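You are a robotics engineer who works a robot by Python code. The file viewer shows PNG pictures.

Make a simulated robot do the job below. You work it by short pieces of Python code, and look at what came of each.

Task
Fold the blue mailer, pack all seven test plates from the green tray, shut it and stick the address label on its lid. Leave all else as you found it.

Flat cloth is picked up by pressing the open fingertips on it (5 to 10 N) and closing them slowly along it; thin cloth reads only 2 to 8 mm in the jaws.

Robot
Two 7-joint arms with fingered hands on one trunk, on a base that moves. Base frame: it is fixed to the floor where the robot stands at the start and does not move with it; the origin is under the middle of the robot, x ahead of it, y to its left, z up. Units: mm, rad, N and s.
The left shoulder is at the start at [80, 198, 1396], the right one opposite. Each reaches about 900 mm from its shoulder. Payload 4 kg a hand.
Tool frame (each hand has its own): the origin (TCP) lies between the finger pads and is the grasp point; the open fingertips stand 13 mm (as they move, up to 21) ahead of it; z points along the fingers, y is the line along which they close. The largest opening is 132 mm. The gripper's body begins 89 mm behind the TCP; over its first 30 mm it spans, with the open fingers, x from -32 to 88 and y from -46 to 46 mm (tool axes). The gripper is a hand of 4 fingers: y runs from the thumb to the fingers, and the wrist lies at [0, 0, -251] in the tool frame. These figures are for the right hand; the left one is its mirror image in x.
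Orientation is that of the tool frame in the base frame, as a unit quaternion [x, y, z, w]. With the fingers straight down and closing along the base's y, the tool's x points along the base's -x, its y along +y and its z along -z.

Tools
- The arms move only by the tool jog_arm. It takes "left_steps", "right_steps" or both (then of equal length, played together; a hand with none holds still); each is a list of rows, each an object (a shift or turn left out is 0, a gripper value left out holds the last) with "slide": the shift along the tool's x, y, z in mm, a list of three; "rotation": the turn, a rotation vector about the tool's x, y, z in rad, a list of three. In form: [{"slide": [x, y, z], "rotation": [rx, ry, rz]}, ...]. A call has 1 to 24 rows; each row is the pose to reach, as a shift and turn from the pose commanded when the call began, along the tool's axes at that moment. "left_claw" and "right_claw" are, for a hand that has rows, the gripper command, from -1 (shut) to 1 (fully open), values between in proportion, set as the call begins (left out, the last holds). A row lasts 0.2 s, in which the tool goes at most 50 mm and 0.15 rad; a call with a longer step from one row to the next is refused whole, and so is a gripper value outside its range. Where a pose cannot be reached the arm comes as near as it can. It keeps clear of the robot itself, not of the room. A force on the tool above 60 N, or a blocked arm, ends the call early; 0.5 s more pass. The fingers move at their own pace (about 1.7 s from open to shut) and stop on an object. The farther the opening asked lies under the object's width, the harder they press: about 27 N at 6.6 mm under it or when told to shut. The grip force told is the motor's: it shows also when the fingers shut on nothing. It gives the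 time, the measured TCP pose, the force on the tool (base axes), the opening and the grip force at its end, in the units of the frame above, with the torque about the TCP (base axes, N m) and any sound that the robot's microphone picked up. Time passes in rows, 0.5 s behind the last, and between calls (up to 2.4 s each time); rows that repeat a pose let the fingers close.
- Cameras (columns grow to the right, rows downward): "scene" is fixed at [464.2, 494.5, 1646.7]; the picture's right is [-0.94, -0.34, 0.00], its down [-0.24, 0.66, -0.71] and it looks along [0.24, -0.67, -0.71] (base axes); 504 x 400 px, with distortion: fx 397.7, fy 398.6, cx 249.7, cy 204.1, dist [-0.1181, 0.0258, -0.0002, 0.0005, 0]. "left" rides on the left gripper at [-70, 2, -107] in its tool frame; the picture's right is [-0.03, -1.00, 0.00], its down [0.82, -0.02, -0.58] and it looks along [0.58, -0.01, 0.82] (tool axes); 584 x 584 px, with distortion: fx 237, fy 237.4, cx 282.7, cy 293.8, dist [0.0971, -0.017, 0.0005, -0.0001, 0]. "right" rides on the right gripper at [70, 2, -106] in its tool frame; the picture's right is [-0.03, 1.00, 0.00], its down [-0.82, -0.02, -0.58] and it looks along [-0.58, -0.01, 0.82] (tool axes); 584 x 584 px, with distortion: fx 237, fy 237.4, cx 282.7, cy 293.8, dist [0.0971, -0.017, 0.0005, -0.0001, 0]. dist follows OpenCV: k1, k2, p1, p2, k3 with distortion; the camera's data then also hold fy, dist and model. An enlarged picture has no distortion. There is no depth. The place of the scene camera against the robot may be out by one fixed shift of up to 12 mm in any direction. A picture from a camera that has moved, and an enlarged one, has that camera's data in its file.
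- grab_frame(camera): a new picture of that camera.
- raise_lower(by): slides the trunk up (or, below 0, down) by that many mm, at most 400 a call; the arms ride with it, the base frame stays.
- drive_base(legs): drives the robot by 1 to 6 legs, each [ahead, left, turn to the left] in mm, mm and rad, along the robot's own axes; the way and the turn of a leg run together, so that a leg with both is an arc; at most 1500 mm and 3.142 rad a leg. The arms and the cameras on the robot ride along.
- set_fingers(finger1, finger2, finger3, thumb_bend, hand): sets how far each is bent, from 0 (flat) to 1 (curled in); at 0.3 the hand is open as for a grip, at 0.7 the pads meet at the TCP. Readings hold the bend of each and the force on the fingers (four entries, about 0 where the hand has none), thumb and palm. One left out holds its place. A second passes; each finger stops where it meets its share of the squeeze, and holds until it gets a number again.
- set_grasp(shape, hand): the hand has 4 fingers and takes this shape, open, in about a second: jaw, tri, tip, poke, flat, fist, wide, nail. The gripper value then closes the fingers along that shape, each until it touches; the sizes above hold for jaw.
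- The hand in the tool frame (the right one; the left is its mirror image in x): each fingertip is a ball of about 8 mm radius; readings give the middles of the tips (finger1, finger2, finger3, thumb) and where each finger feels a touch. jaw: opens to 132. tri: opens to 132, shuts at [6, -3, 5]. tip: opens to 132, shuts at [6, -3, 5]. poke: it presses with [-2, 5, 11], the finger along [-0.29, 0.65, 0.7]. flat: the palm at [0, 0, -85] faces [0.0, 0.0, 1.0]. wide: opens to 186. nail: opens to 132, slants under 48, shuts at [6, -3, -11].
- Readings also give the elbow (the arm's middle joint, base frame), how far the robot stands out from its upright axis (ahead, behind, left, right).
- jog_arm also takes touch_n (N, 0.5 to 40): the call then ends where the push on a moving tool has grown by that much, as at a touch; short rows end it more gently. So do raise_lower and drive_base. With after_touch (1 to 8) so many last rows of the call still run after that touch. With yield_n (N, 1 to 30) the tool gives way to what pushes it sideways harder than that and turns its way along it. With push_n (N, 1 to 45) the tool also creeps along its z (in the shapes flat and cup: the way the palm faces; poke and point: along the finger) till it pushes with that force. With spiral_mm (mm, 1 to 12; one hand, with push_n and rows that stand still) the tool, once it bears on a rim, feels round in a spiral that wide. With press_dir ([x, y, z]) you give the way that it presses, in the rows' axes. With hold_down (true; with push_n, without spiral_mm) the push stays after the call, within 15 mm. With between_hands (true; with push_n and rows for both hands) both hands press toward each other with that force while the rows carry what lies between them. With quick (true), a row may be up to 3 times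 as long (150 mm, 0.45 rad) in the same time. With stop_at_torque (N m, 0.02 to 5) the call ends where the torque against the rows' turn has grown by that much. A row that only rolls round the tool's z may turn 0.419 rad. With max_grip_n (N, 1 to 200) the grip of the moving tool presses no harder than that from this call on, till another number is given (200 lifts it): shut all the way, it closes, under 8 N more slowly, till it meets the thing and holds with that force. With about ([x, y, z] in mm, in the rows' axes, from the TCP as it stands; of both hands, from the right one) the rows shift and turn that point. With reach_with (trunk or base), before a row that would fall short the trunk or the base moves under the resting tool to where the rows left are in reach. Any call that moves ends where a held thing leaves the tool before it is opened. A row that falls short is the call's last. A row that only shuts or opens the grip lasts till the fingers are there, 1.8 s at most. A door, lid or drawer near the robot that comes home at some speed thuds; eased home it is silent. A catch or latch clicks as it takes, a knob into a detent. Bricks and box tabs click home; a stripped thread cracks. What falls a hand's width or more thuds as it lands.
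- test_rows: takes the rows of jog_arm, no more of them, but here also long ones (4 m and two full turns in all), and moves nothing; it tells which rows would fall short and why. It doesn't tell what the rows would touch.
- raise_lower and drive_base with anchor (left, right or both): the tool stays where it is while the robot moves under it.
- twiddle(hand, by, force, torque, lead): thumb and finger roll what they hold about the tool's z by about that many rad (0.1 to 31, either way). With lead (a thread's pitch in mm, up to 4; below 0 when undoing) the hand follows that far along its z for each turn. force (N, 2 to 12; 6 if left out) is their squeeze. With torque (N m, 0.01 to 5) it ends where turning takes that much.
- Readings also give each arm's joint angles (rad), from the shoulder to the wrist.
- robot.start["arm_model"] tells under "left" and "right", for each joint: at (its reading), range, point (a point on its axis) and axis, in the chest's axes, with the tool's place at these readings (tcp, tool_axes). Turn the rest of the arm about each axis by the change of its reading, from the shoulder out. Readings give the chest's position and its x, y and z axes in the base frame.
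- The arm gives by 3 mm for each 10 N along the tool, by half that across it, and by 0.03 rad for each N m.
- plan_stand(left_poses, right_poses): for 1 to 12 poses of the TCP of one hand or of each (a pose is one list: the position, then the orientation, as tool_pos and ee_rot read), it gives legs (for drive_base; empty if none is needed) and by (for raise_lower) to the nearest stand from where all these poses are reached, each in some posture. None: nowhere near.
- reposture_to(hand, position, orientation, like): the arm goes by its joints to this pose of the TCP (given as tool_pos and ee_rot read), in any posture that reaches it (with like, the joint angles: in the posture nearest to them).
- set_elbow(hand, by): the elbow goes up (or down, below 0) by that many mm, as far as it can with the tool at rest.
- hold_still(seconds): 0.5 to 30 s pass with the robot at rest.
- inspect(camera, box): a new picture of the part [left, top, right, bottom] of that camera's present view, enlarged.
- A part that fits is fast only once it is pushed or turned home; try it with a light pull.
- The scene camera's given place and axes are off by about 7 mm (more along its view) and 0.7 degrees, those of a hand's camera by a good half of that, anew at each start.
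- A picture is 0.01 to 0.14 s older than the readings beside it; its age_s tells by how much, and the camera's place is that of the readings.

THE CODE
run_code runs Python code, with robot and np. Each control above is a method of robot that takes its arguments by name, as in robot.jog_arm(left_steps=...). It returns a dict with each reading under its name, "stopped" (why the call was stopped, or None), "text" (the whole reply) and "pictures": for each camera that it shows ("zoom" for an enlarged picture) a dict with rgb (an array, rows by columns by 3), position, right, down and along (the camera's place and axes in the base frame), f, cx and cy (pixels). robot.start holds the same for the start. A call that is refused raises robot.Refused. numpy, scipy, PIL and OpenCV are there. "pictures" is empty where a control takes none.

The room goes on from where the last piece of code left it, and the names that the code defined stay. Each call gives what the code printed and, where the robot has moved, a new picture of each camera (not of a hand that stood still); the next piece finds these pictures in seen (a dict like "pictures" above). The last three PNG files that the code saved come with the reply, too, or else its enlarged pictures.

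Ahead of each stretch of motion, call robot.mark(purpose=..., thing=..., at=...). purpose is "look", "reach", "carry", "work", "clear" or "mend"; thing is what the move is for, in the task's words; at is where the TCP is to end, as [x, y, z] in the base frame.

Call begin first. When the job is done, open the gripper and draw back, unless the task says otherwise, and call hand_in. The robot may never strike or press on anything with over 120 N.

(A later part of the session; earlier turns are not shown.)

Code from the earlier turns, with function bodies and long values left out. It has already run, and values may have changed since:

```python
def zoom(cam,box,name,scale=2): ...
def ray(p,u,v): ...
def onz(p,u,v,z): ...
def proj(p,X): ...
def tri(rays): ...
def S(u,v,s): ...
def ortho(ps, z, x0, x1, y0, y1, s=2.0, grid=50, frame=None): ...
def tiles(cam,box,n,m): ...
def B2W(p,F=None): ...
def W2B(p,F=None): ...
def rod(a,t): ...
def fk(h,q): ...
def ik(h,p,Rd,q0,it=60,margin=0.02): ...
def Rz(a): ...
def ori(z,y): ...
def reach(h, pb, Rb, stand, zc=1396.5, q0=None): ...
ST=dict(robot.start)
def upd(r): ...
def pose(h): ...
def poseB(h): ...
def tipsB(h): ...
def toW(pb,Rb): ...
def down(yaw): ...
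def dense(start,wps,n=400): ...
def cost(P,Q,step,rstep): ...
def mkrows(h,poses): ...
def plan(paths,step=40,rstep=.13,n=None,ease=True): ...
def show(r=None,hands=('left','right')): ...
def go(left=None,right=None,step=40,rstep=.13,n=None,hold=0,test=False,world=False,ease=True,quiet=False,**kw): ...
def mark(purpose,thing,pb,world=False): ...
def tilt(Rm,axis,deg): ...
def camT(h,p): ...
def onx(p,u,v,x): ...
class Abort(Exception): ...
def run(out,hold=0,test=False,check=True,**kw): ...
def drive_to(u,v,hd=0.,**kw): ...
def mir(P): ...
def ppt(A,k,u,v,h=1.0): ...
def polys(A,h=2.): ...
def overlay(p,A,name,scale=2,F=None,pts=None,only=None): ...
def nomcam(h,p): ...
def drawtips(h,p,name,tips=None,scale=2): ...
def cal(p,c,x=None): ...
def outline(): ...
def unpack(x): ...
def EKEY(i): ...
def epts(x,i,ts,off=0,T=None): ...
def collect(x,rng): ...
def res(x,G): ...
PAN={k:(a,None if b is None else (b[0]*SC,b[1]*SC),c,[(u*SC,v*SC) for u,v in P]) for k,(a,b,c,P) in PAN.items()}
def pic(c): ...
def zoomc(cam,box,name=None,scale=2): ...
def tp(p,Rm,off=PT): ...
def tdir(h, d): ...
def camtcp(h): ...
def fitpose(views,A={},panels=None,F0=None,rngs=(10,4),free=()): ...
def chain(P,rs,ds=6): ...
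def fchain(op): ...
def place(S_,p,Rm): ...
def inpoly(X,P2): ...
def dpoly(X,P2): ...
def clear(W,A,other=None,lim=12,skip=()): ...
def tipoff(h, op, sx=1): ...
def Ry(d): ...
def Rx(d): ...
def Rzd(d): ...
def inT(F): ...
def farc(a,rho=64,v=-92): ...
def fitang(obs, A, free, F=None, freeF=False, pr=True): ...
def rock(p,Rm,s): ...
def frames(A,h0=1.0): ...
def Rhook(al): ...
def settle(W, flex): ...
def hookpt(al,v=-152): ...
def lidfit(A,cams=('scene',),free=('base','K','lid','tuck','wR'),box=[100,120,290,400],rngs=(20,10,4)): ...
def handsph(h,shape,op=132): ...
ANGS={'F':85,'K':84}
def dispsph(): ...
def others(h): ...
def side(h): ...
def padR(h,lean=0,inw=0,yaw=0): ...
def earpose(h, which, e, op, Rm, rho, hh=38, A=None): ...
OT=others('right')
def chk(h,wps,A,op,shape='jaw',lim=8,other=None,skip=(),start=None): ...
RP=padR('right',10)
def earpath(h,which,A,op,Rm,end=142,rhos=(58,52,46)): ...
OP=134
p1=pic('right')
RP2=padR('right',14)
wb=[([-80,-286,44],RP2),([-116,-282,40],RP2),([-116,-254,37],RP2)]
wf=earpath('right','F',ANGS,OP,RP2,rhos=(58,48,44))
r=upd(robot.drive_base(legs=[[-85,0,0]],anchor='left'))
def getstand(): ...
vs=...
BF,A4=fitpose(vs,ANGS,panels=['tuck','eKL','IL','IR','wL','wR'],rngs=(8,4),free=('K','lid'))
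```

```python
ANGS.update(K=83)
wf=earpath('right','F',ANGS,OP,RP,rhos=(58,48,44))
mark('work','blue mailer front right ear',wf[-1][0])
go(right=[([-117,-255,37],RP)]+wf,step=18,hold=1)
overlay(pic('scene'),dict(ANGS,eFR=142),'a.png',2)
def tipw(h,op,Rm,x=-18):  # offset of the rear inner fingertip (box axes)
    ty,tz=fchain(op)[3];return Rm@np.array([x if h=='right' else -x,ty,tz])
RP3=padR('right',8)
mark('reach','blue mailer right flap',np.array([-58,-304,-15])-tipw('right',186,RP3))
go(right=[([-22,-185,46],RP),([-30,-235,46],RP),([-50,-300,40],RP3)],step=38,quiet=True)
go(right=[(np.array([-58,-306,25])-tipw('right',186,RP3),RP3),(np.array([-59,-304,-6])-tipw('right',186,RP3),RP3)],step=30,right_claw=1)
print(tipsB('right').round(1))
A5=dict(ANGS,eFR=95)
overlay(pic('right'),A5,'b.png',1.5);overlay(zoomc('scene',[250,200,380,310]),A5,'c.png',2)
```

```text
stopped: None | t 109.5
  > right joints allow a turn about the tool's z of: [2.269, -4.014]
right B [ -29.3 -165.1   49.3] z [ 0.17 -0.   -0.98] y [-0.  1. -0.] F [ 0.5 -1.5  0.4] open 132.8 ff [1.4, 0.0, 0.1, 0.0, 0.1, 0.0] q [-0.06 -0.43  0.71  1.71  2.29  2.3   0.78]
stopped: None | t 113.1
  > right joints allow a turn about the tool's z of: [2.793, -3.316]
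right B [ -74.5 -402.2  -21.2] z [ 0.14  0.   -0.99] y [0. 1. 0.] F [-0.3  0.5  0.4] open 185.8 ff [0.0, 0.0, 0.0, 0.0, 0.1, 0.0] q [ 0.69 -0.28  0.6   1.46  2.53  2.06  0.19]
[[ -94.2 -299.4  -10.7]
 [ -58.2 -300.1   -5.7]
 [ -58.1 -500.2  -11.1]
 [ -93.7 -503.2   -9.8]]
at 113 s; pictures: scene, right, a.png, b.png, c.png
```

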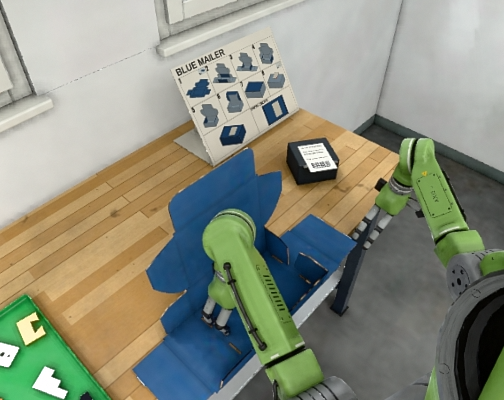

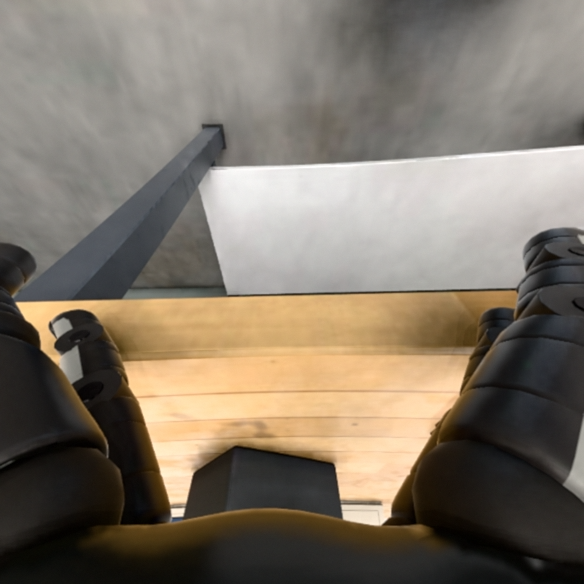

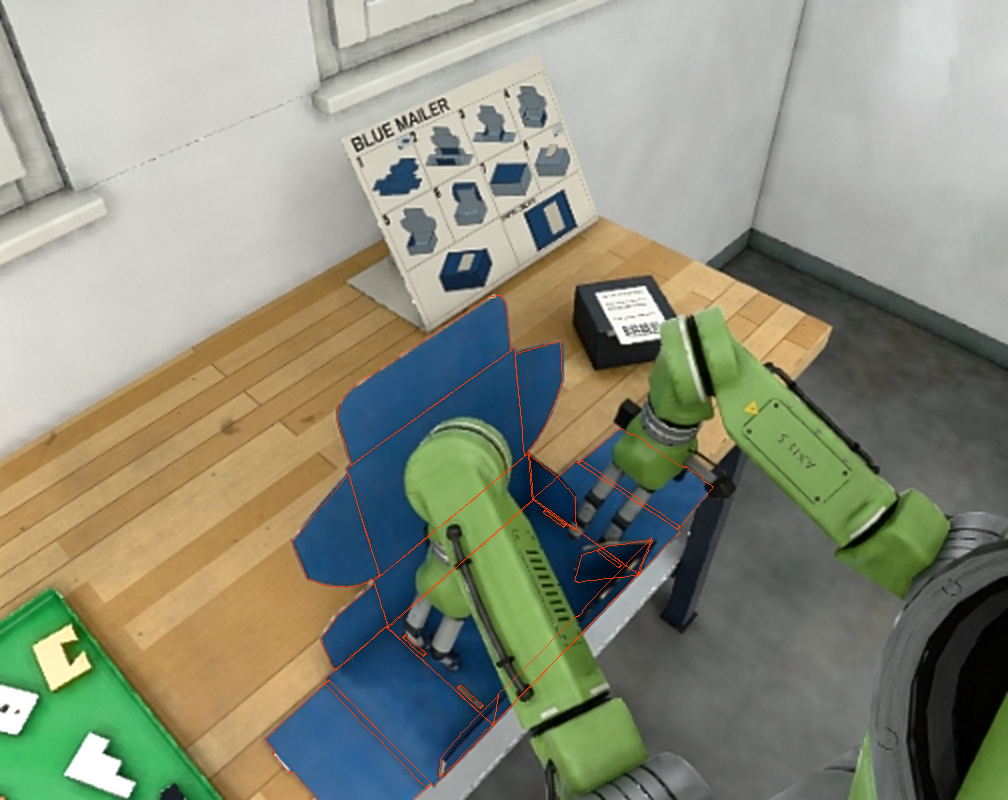

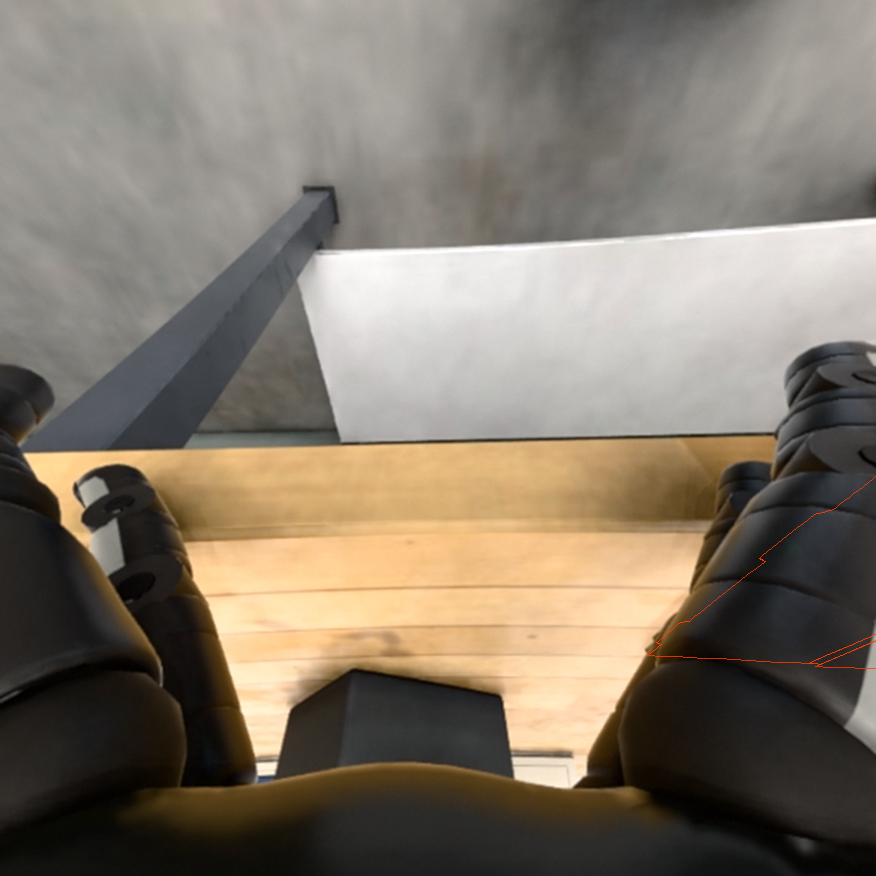

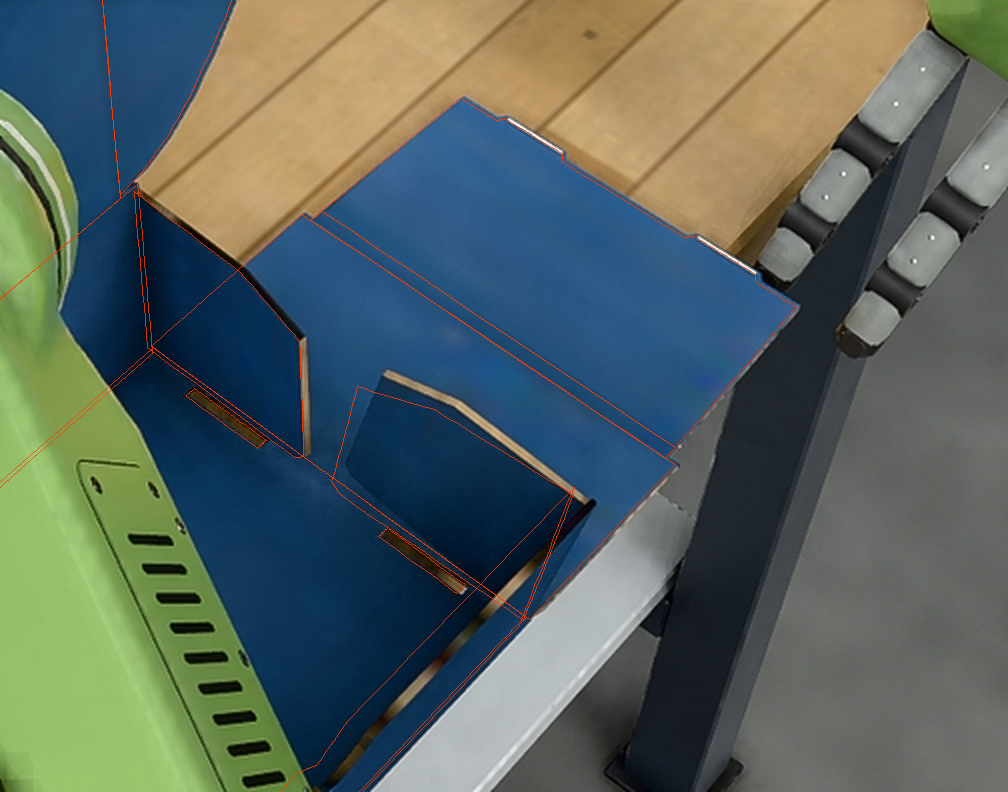

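```python
pc=zoomc('scene',[250,200,380,310],'a.png',1)
A6,_=fitang([(pc,(592,502),2,'F',(-159,-118)),(pc,(457,400),2,'eFR',(-154,-167)),(pc,(387,372),2,'eFR',(-141,-192)),(pc,(346,462),2,'eFR',(-86,-192,2)),
 (pc,(303,337),2,'eKR',(141,-192)),(pc,(243,265),2,'eKR',(154,-167)),(pc,(307,455),2,'eKR',(86,-192))],dict(ANGS,eFR=95),['F','eFR','K','eKR'])
for k,sg in(('eFR',-1),('eKR',1)):
    print(k,[ppt(A6,k,sg*u,-v).round(1) for u,v in((157,118),(154,167),(141,192),(86,192),(82,188))])
```

```text
{'F': 81.2, 'eFR': 89.9, 'K': 82.7, 'eKR': 94.4} res [0.6 0.9 0.3 0.8 0.4 1.2 1.1] 
eFR [array([ -90.7, -117.9,   78.2]), array([ -41.9, -118. ,   82.7]), array([ -15.2, -118.1,   73.6]), array([  -6.8, -118.1,   19.3]), array([ -10.1, -118.1,   14.7])]
eKR [array([  88.8, -117.9,   78.4]), array([  40. , -114.2,   81.7]), array([  13.6, -112.2,   72. ]), array([   6.6, -112.2,   17.4]), array([  10. , -112.5,   12.9])]
at 113 s; pictures: a.png
```

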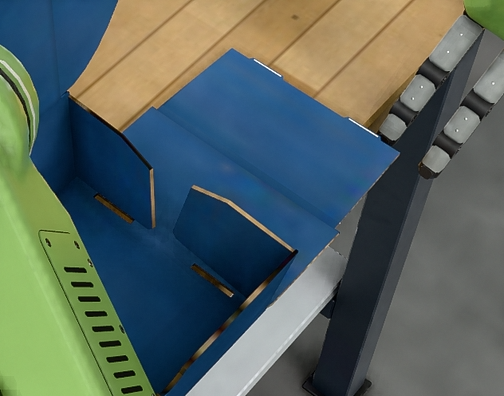

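```python
ANGS.update({k:round(float(A6[k]),1) for k in('F','eFR','K','eKR')})
def flappose(h,S_,psi,op,Rm,rho,u2,A=None):
    s=side(h);n_='R' if s<0 else 'L';k='I'+n_;A=dict(A or ANGS);A.update({'S'+n_:S_,'r'+n_:psi/2,k:psi/2});Rk,t=frames(A)[k]
    n=-Rk[:,2];p=Rk@np.array([u2,s*(207.2+rho),1.])+t-tipw(h,op,Rm)
    W=place(handsph(h,'jaw',op),p,Rm);V=np.vstack([W['f1'],W['f2']])
    for off in np.arange(60,-20,-.5):
        if (dpoly((V[:,:3]+n*off-t)@Rk,PAN[k][3])-V[:,3]).min()<1.2:break
    return p+n*off,Rm,A
OT=others('right');stand=getstand()
SEQ=[(3,2,186,8,0,69,-59),(10,6,186,8,0,67,-59),(18,10,186,8,0,65,-50),(30,14,186,8,0,62,-25),(45,16,186,8,0,58,5),
     (60,16,120,9,8,55,15),(75,16,70,10,16,50,18),(90,16,58,10,20,48,18),(90,35,58,10,20,48,18),(90,55,58,8,20,48,18),(90,75,58,6,20,48,18),(90,95,58,5,20,48,18),(90,120,50,4,12,48,18),(90,150,34,3,5,48,18),(90,178,10,3,0,48,18)]
FP=[]
for S_,psi,op,ln,inw,rho,u2 in SEQ:
    p,Rm,A=flappose('right',S_,psi,op,padR('right',ln,inw),rho,u2);FP.append((p,Rm))
    W=place(handsph('right','jaw',op),p,Rm);q,er,_=reach('right',p,Rm,stand,1390,q0=[0,0,.5,1.5,2.2,2.4,.3])
    print(S_,psi,p.round(),'in',W['f2'][-1,:3].round(),'out',W['f3'][-1,:3].round(),clear(W,A,OT,lim=10),round(er),q.round(1))
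go(right=FP,test=True)
```

```text
3 2 [ -75. -380.  -26.] in [ -59. -278.  -11.] out [ -59. -482.  -11.] f2-IR:1 0 [ 0.6 -0.2  0.4  1.7  2.5  2.1  0.2]
10 6 [ -75. -377.    1.] in [ -59. -275.   17.] out [ -59. -479.   17.] f2-IR:1 0 [ 0.6 -0.2  0.4  1.7  2.4  2.2  0.2]
18 10 [ -66. -370.   29.] in [ -50. -268.   45.] out [ -50. -472.   45.] f2-IR:1 0 [ 0.6 -0.2  0.5  1.7  2.4  2.3  0.1]
30 14 [ -41. -349.   65.] in [ -25. -247.   81.] out [ -25. -451.   81.] f1-IR:4 f2-IR:1 0 [ 0.5 -0.2  0.6  1.7  2.2  2.5  0.1]
45 16 [ -11. -320.   94.] in [   5. -218.  110.] out [   5. -422.  110.] f1-IR:3 f2-IR:1 0 [ 0.4 -0.2  0.7  1.6  2.1  2.6  0.1]
60 16 [  -2. -260.  120.] in [  15. -192.  127.] out [  18. -327.  108.] f1-IR:2 f2-IR:1 0 [ 0.3 -0.2  0.8  1.6  2.1  2.8  0.1]
75 16 [   1. -201.  126.] in [  18. -158.  136.] out [  22. -241.  113.] f1-IR:1 f2-IR:1 0 [ 0.3 -0.2  0.8  1.7  2.2  2.8  0.2]
90 16 [   2. -154.  128.] in [  18. -118.  138.] out [  22. -187.  114.] f1-IR:1 f2-IR:3 0 [ 0.2 -0.2  0.7  1.7  2.3  2.8  0.3]
90 35 [   2. -138.  125.] in [  18. -101.  136.] out [  22. -171.  111.] f1-IR:1 f2-IR:4 0 [ 0.1 -0.2  0.6  1.8  2.3  2.8  0.4]
90 55 [   1. -122.  117.] in [ 18. -85. 127.] out [  22. -155.  102.] f1-IR:1 f2-IR:5 0 [ 0.1 -0.2  0.6  1.8  2.3  2.8  0.5]
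90 75 [   1. -109.  103.] in [ 18. -73. 113.] out [  21. -142.   88.] f1-IR:1 f2-IR:5 0 [ 0.  -0.1  0.5  1.7  2.4  2.7  0.5]
90 95 [   1. -103.   86.] in [ 18. -66.  96.] out [  20. -136.   70.] f1-IR:1 f2-IR:4 f3-SR:7 th-eFR:9 th-SR:7 0 [ 0.  -0.1  0.5  1.7  2.4  2.6  0.6]
90 120 [   0. -100.   69.] in [ 18. -67.  72.] out [  19. -131.   59.] f1-IR:1 f2-IR:3 f3-eKR:9 f3-SR:3 th-eFR:4 th-SR:3 0 [-0.1 -0.1  0.5  1.7  2.3  2.6  0.7]
90 150 [  -0. -106.   50.] in [ 18. -80.  48.] out [  18. -130.   44.] f1-IR:1 f2-IR:2 f3-eKR:8 f3-SR:2 th-eFR:3 th-SR:2 0 [-0.2 -0.1  0.5  1.7  2.2  2.6  0.7]
90 178 [  -0. -115.   39.] in [  18. -102.   35.] out [  18. -128.   35.] f1-eFR:7 f1-SR:9 f1-IR:1 f2-eKR:2 f2-SR:9 f2-IR:1 f3-eKR:6 f3-SR:-1 f3-IR:7 th-eFR:1 th-SR:-1 th-IR:7 0 [-0.2 -0.1  0.5  1.6  2.1  2.5  0.7]
TEST 15 rows: every row is in reach
at 113 s; pictures: scene
```

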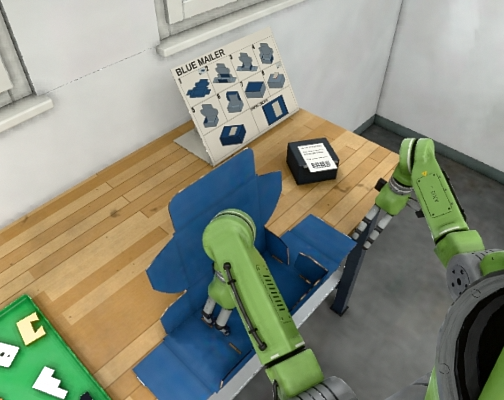

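```python
o=tipw('right',186,RP3)
mark('work','blue mailer right side wall',FP[7][0])
go(right=[(np.array([-59,-298,-15])-o,RP3),(np.array([-59,-284,-15])-o,RP3)]+FP[:5],step=20,hold=0)
A5=dict(ANGS,SR=45,rR=8,IR=8)
overlay(zoomc('scene',[250,190,380,300]),A5,'a.png',2)
```

```text
stopped: None | t 115.8
  > right joints allow a turn about the tool's z of: [2.967, -3.491]
right B [  -9.8 -320.8   95.2] z [ 0.14 -0.   -0.99] y [ 0.  1. -0.] F [ 0.4 -0.3 -0.7] open 185.7 ff [0.1, 1.0, 0.0, 0.0, 0.0, 0.1] q [ 0.39 -0.3   0.9   1.48  2.19  2.53  0.19]
at 116 s; pictures: scene, right, a.png
```

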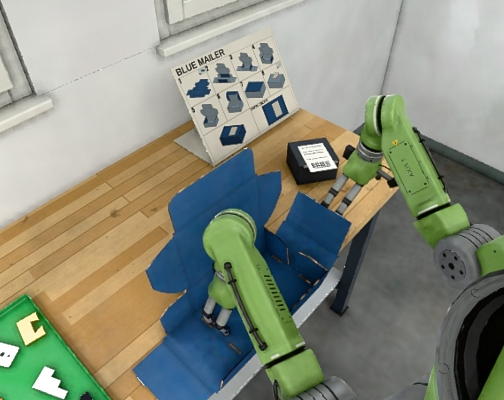

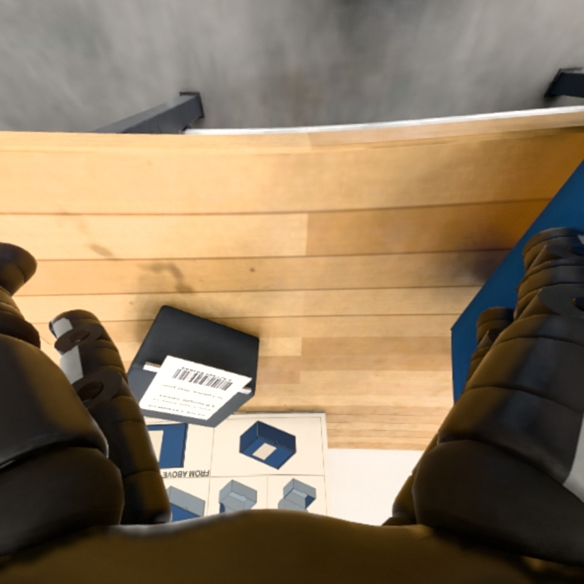

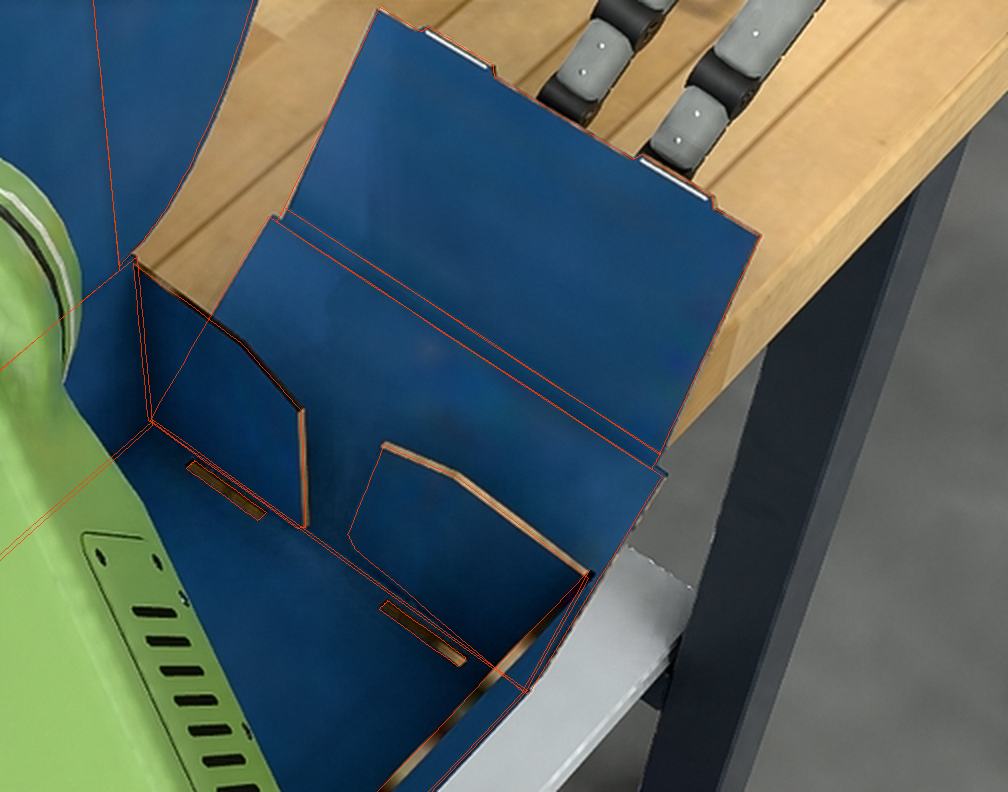

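```python
go(right=FP[5:10],step=22,rstep=.06,right_claw=2*58/186-1)
print(tipsB('right').round(1))
A5=dict(ANGS,SR=90,rR=27,IR=28)
overlay(zoomc('scene',[240,200,370,310]),A5,'a.png',2);overlay(pic('right'),A5,'b.png',1.5);overlay(pic('left'),A5,'c.png',1.5)
```

```text
stopped: None | t 118.5
  > right joints allow a turn about the tool's z of: [2.618, -3.84]
right B [   1.6 -122.4  117.6] z [ 0.13  0.34 -0.93] y [-0.05  0.94  0.34] F [-0.6 -3.7  1.1] open 53.0 ff [3.9, 0.0, 0.0, 0.1, 0.0, 0.0] q [ 0.07 -0.28  0.8   1.61  2.45  2.62  0.58]
[[ -16.6  -94.3  121.4]
 [  19.1  -89.1  126.9]
 [  21.4 -153.3  103.3]
 [ -13.9 -154.    98.1]]
at 119 s; pictures: scene, right, a.png, b.png, c.png
```

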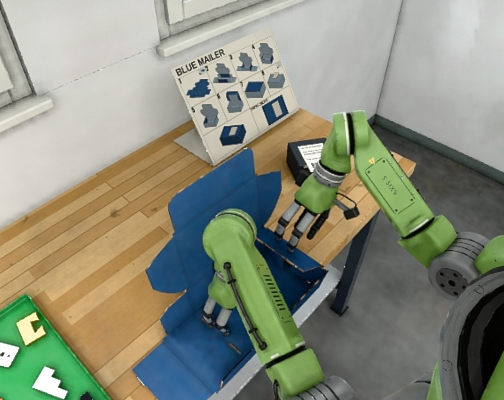

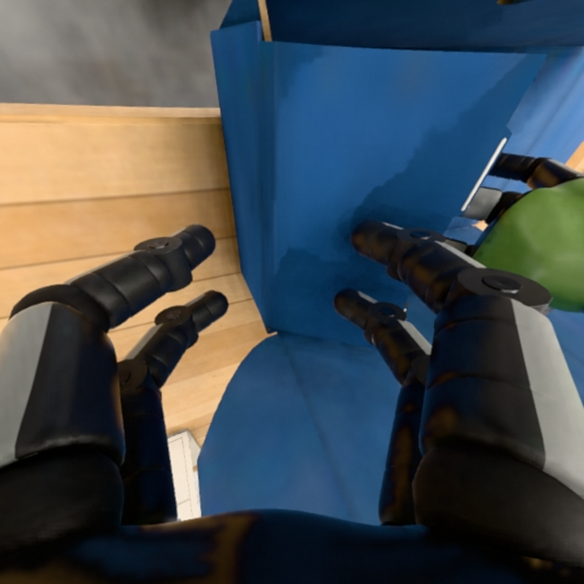

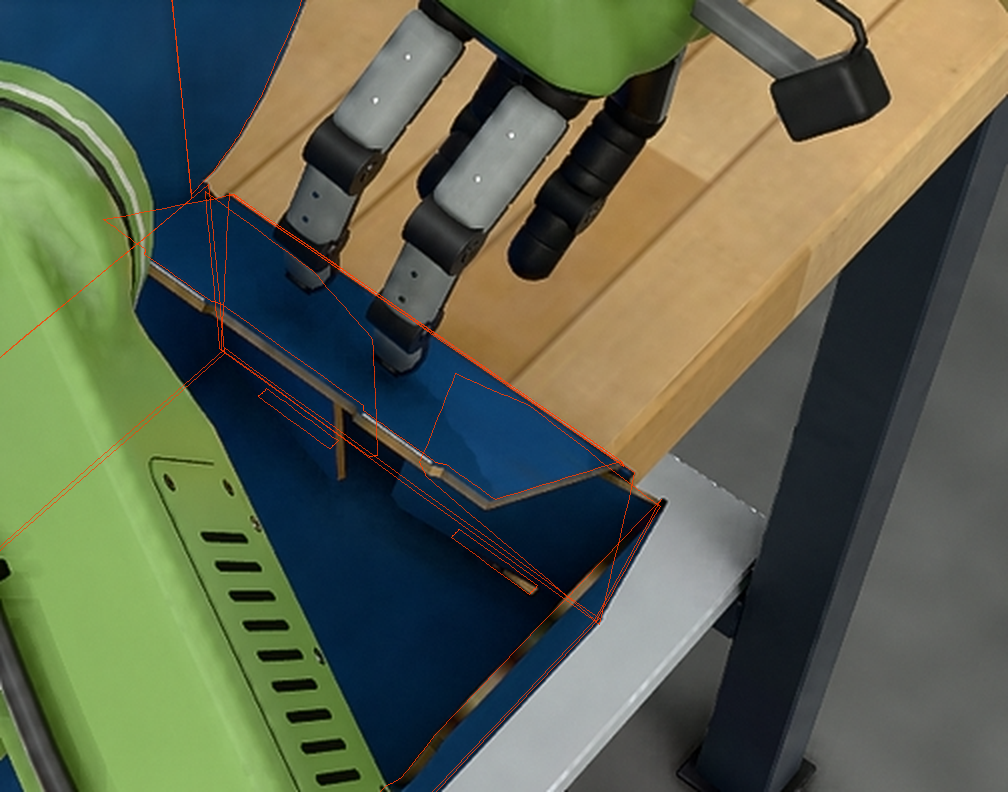

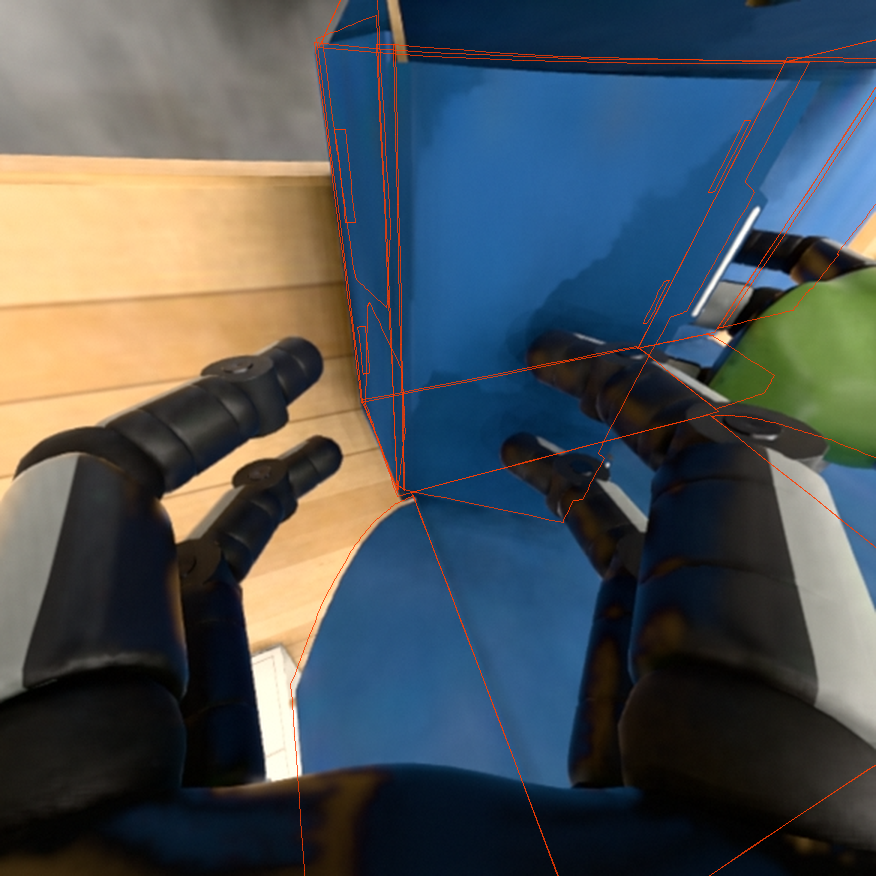

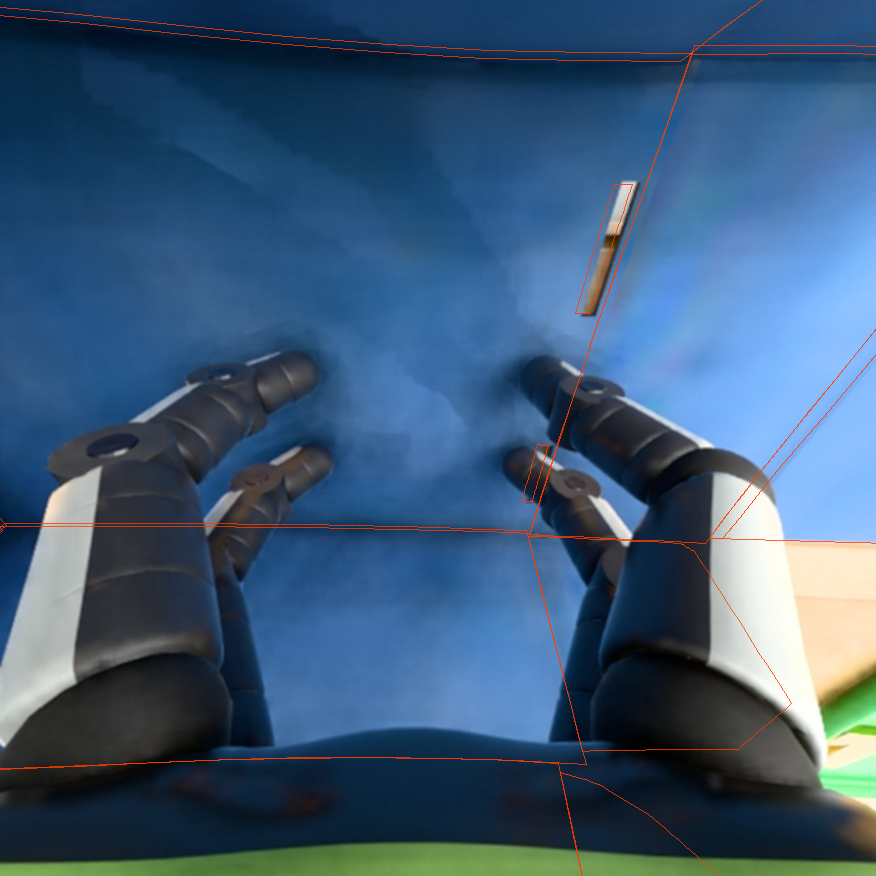

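```python
mark('work','blue mailer right inner flap',FP[14][0])
go(right=FP[10:12],step=12)
go(right=[flappose('right',90,108,54,padR('right',4,16),48,18)[:2],FP[12]],step=8,rstep=.05,right_claw=2*51/186-1)
print(tipsB('right').round(1))
A5=dict(ANGS,SR=90,rR=60,IR=60)
overlay(zoomc('scene',[240,200,370,310]),A5,'a.png',2);overlay(pic('right'),A5,'b.png',1.5)
```

```text
stopped: None | t 120.5
  > right joints allow a turn about the tool's z of: [2.443, -3.84]
right B [   0.7 -102.9   87.5] z [ 0.09  0.35 -0.93] y [-0.04  0.94  0.35] F [ 0.6 -2.1  4.4] open 57.7 ff [4.3, 0.0, 0.1, 0.0, 0.0, 0.0] q [ 0.02 -0.23  0.69  1.59  2.52  2.52  0.69]
stopped: None | t 122.8
  > right joints allow a turn about the tool's z of: [2.443, -4.014]
right B [   0.  -100.2   65.8] z [ 0.07  0.2  -0.98] y [-0.01  0.98  0.2 ] F [-0.2  1.7  1. ] open 51.2 ff [1.6, 0.1, 0.0, 0.1, 0.1, 0.0] q [-0.09 -0.22  0.68  1.56  2.38  2.48  0.76]
[[ -17.4  -64.4   67.2]
 [  18.4  -67.5   68.5]
 [  18.6 -132.2   54.5]
 [ -17.7 -132.1   52.6]]
at 123 s; pictures: scene, right, a.png, b.png
```

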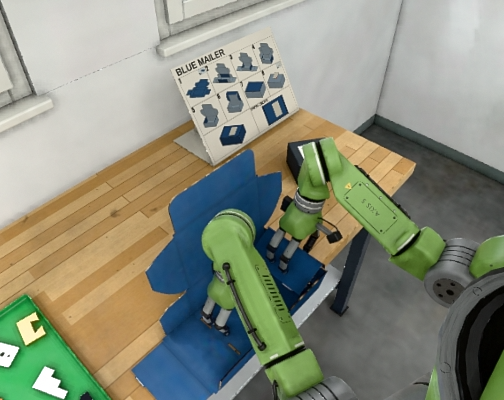

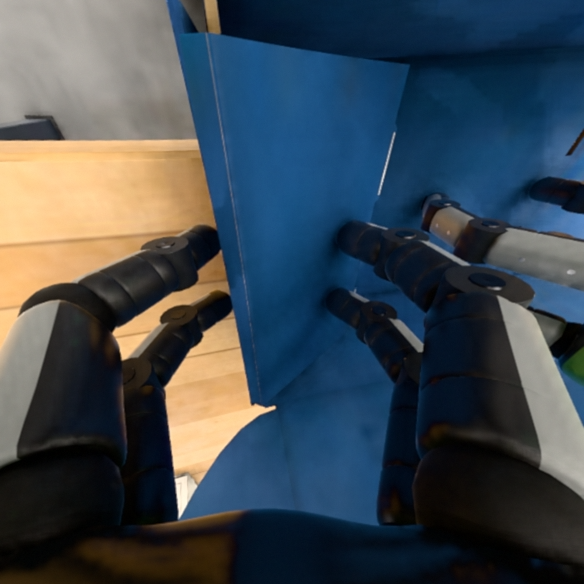

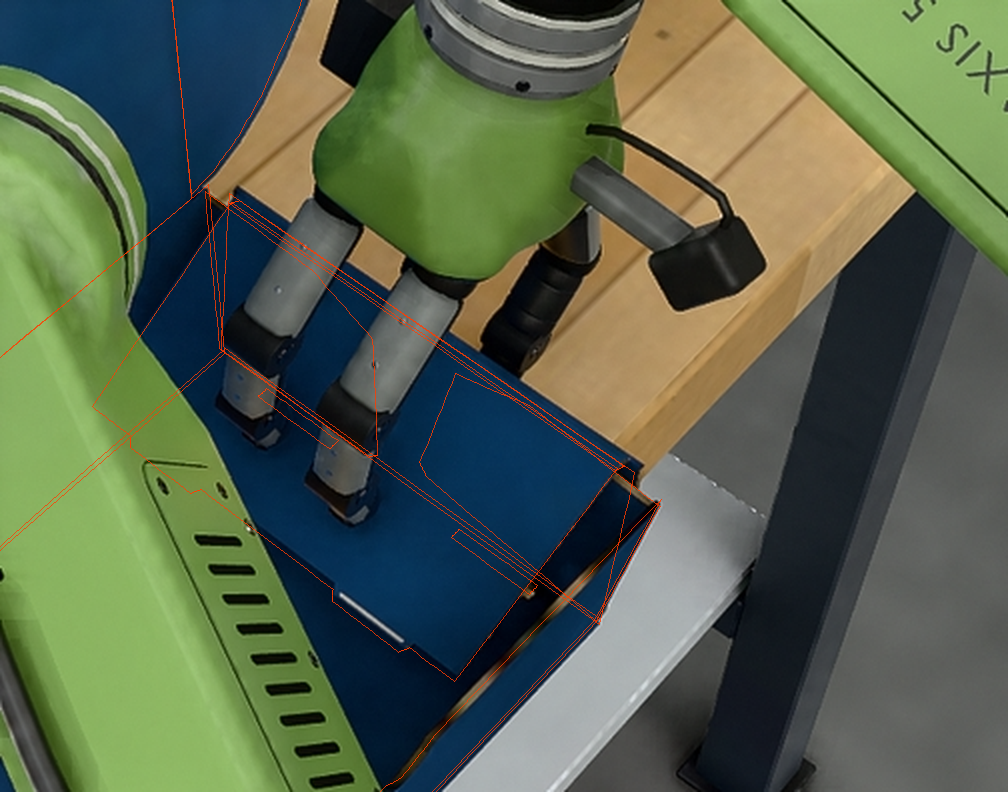

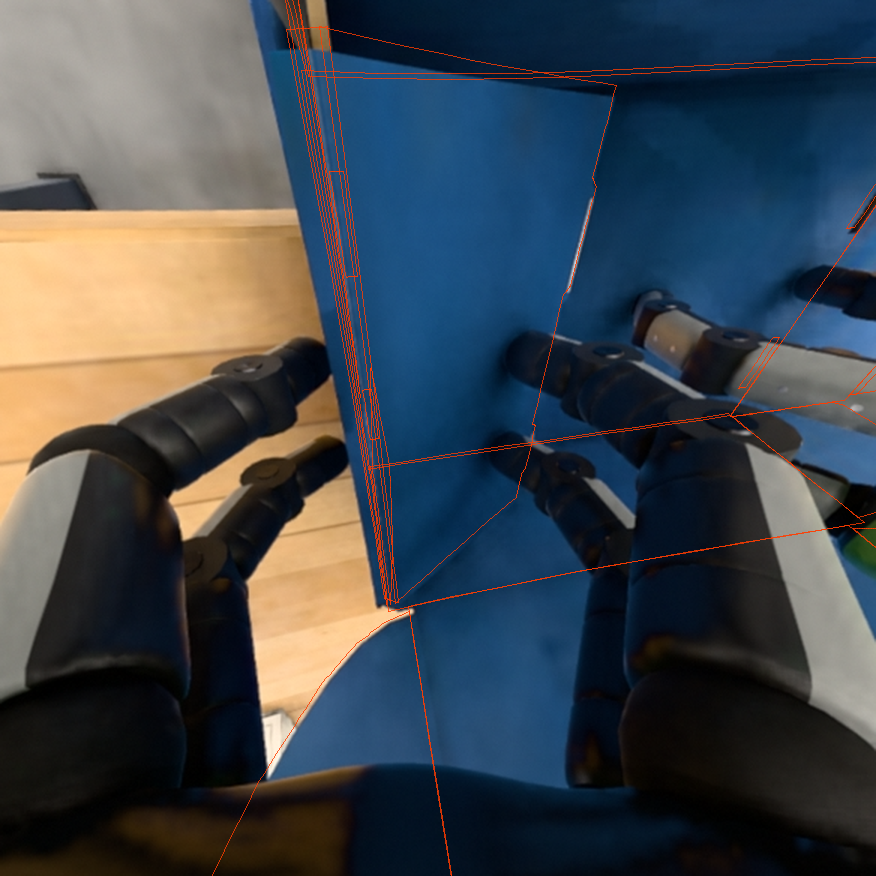

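```python
go(right=[flappose('right',90,135,42,padR('right',3,8),48,18)[:2],FP[13]],n=3,right_claw=2*33/186-1)
print(tipsB('right').round(1))
r=go(right=[(np.array([0,-116,38.]),padR('right',2,0))],n=3,hold=3,right_claw=-1,max_grip_n=20)
print(tipsB('right').round(1),r['right_gripper_force'])
A5=dict(ANGS,SR=90,rR=90,IR=90)
overlay(zoomc('scene',[240,220,350,310]),A5,'a.png',2);zoomc('right',[150,0,420,420],'b.png',2)
```

```text
stopped: None | t 123.9
  > right joints allow a turn about the tool's z of: [2.269, -4.014]
right B [  -1.6 -104.2   52. ] z [ 0.05  0.09 -0.99] y [-0.01  1.    0.09] F [0.8 0.1 3.2] open 37.1 ff [1.6, 2.5, 3.0, 0.1, 1.5, 0.0] q [-0.15 -0.22  0.67  1.52  2.27  2.46  0.78]
[[ -19.4  -78.    49.7]
 [  16.5  -79.    51.3]
 [  16.8 -126.    47.2]
 [ -19.3 -126.9   45.6]]
stopped: None | t 125.9
  > right joints allow a turn about the tool's z of: [2.269, -4.014]
right B [   0.5 -111.4   46. ] z [ 0.04  0.01 -1.  ] y [-0.    1.    0.01] F [-5.7  8.5 21.6] open 28.6 ff [17.3, 21.7, 14.9, 0.0, 12.9, 0.1] q [-0.18 -0.2   0.68  1.48  2.19  2.47  0.79]
[[ -17.8  -90.1   42.9]
 [  19.2  -91.6   44.1]
 [  18.6 -125.1   45. ]
 [ -16.8 -125.6   43.4]] 20.1
at 126 s; pictures: scene, right, a.png, b.png
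```

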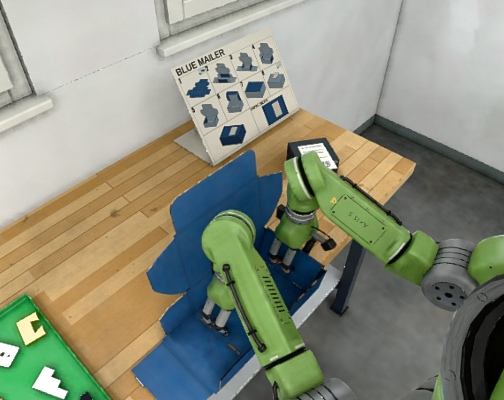

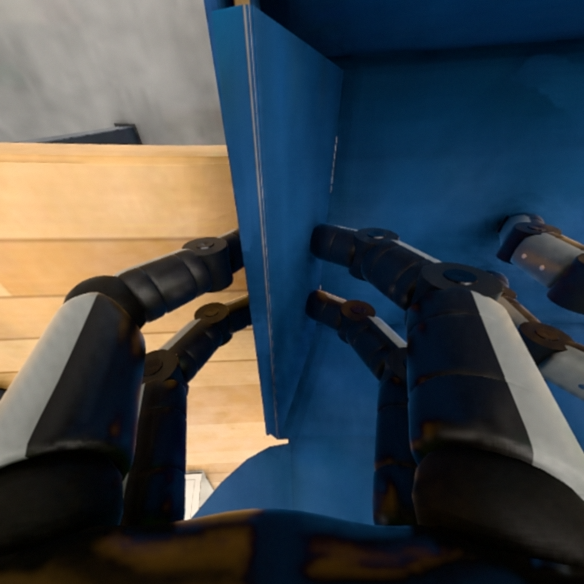

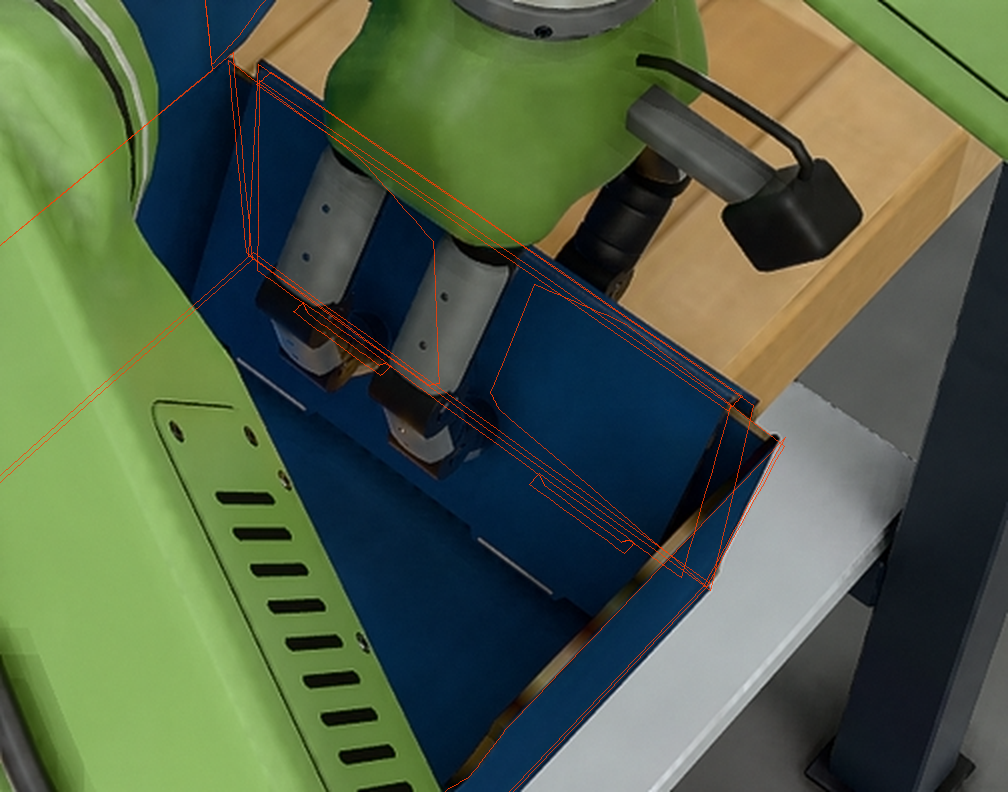

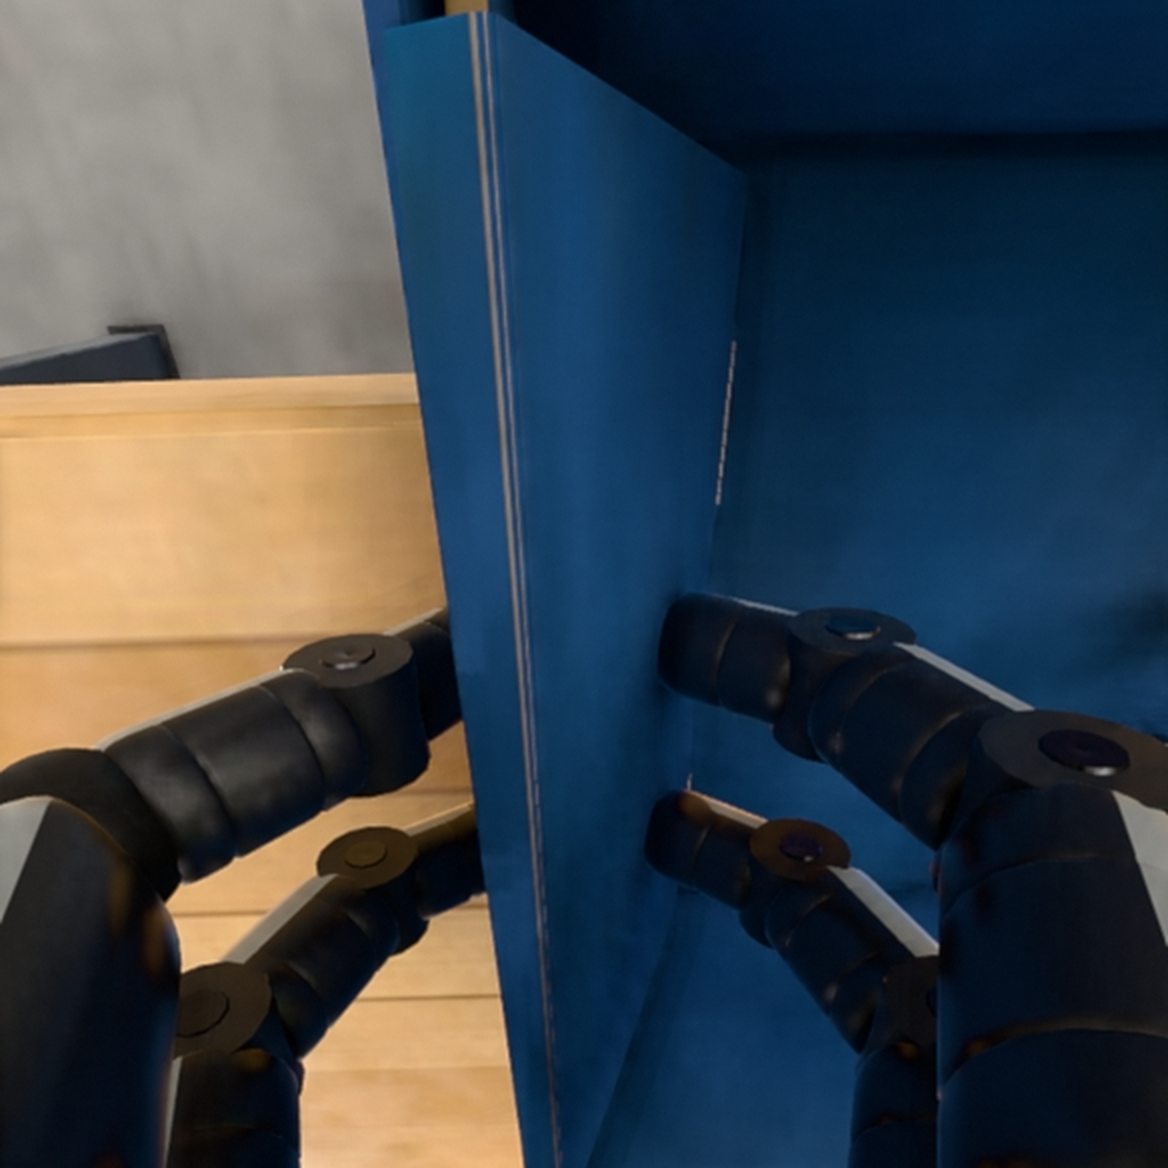

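```python
p0,R0=poseB('right')
r=run({'right':[toW(p0+d,R0) for d in ([0,0,3],[0,0,6],[0,0,9],[0,0,11],[0,0,12])]},hold=2);show(r)
print(tipsB('right').round(1),r['right_gripper_force'],r['right_touch'])
overlay(zoomc('scene',[240,220,350,310]),A5,'a.png',2);zoomc('right',[150,0,420,420],'b.png',2)
```

```text
stopped: None | t 127.6
  > right joints allow a turn about the tool's z of: [2.443, -4.014]
left B [12.1 61.4 17. ] z [ 0.01 -0.01 -1.  ] y [ 0.01 -1.    0.01] F [-0.7 -2.2 20. ] open 65.6 ff [9.2, 0.0, 10.1, 0.0, 0.0, 0.0] q [-0.37  0.05  0.37  1.47  2.23  2.41  1.04]
right B [  -0.4 -113.1   48.1] z [ 0.04  0.   -1.  ] y [0. 1. 0.] F [ 0.4  7.9 -0.5] open 26.4 ff [13.9, 16.8, 13.0, 0.0, 10.1, 0.0] q [-0.18 -0.2   0.7   1.47  2.16  2.5   0.77]
[[ -18.1  -91.4   43.6]
 [  18.3  -93.3   45.8]
 [  17.6 -126.8   47. ]
 [ -18.5 -127.3   43.7]] 20.4 [[17.8, 16.6, 5.0], [-17.6, 15.8, 4.5], [-17.6, -9.0, 2.3], [18.5, -9.1, 3.2]]
at 128 s; pictures: scene, a.png, b.png
```

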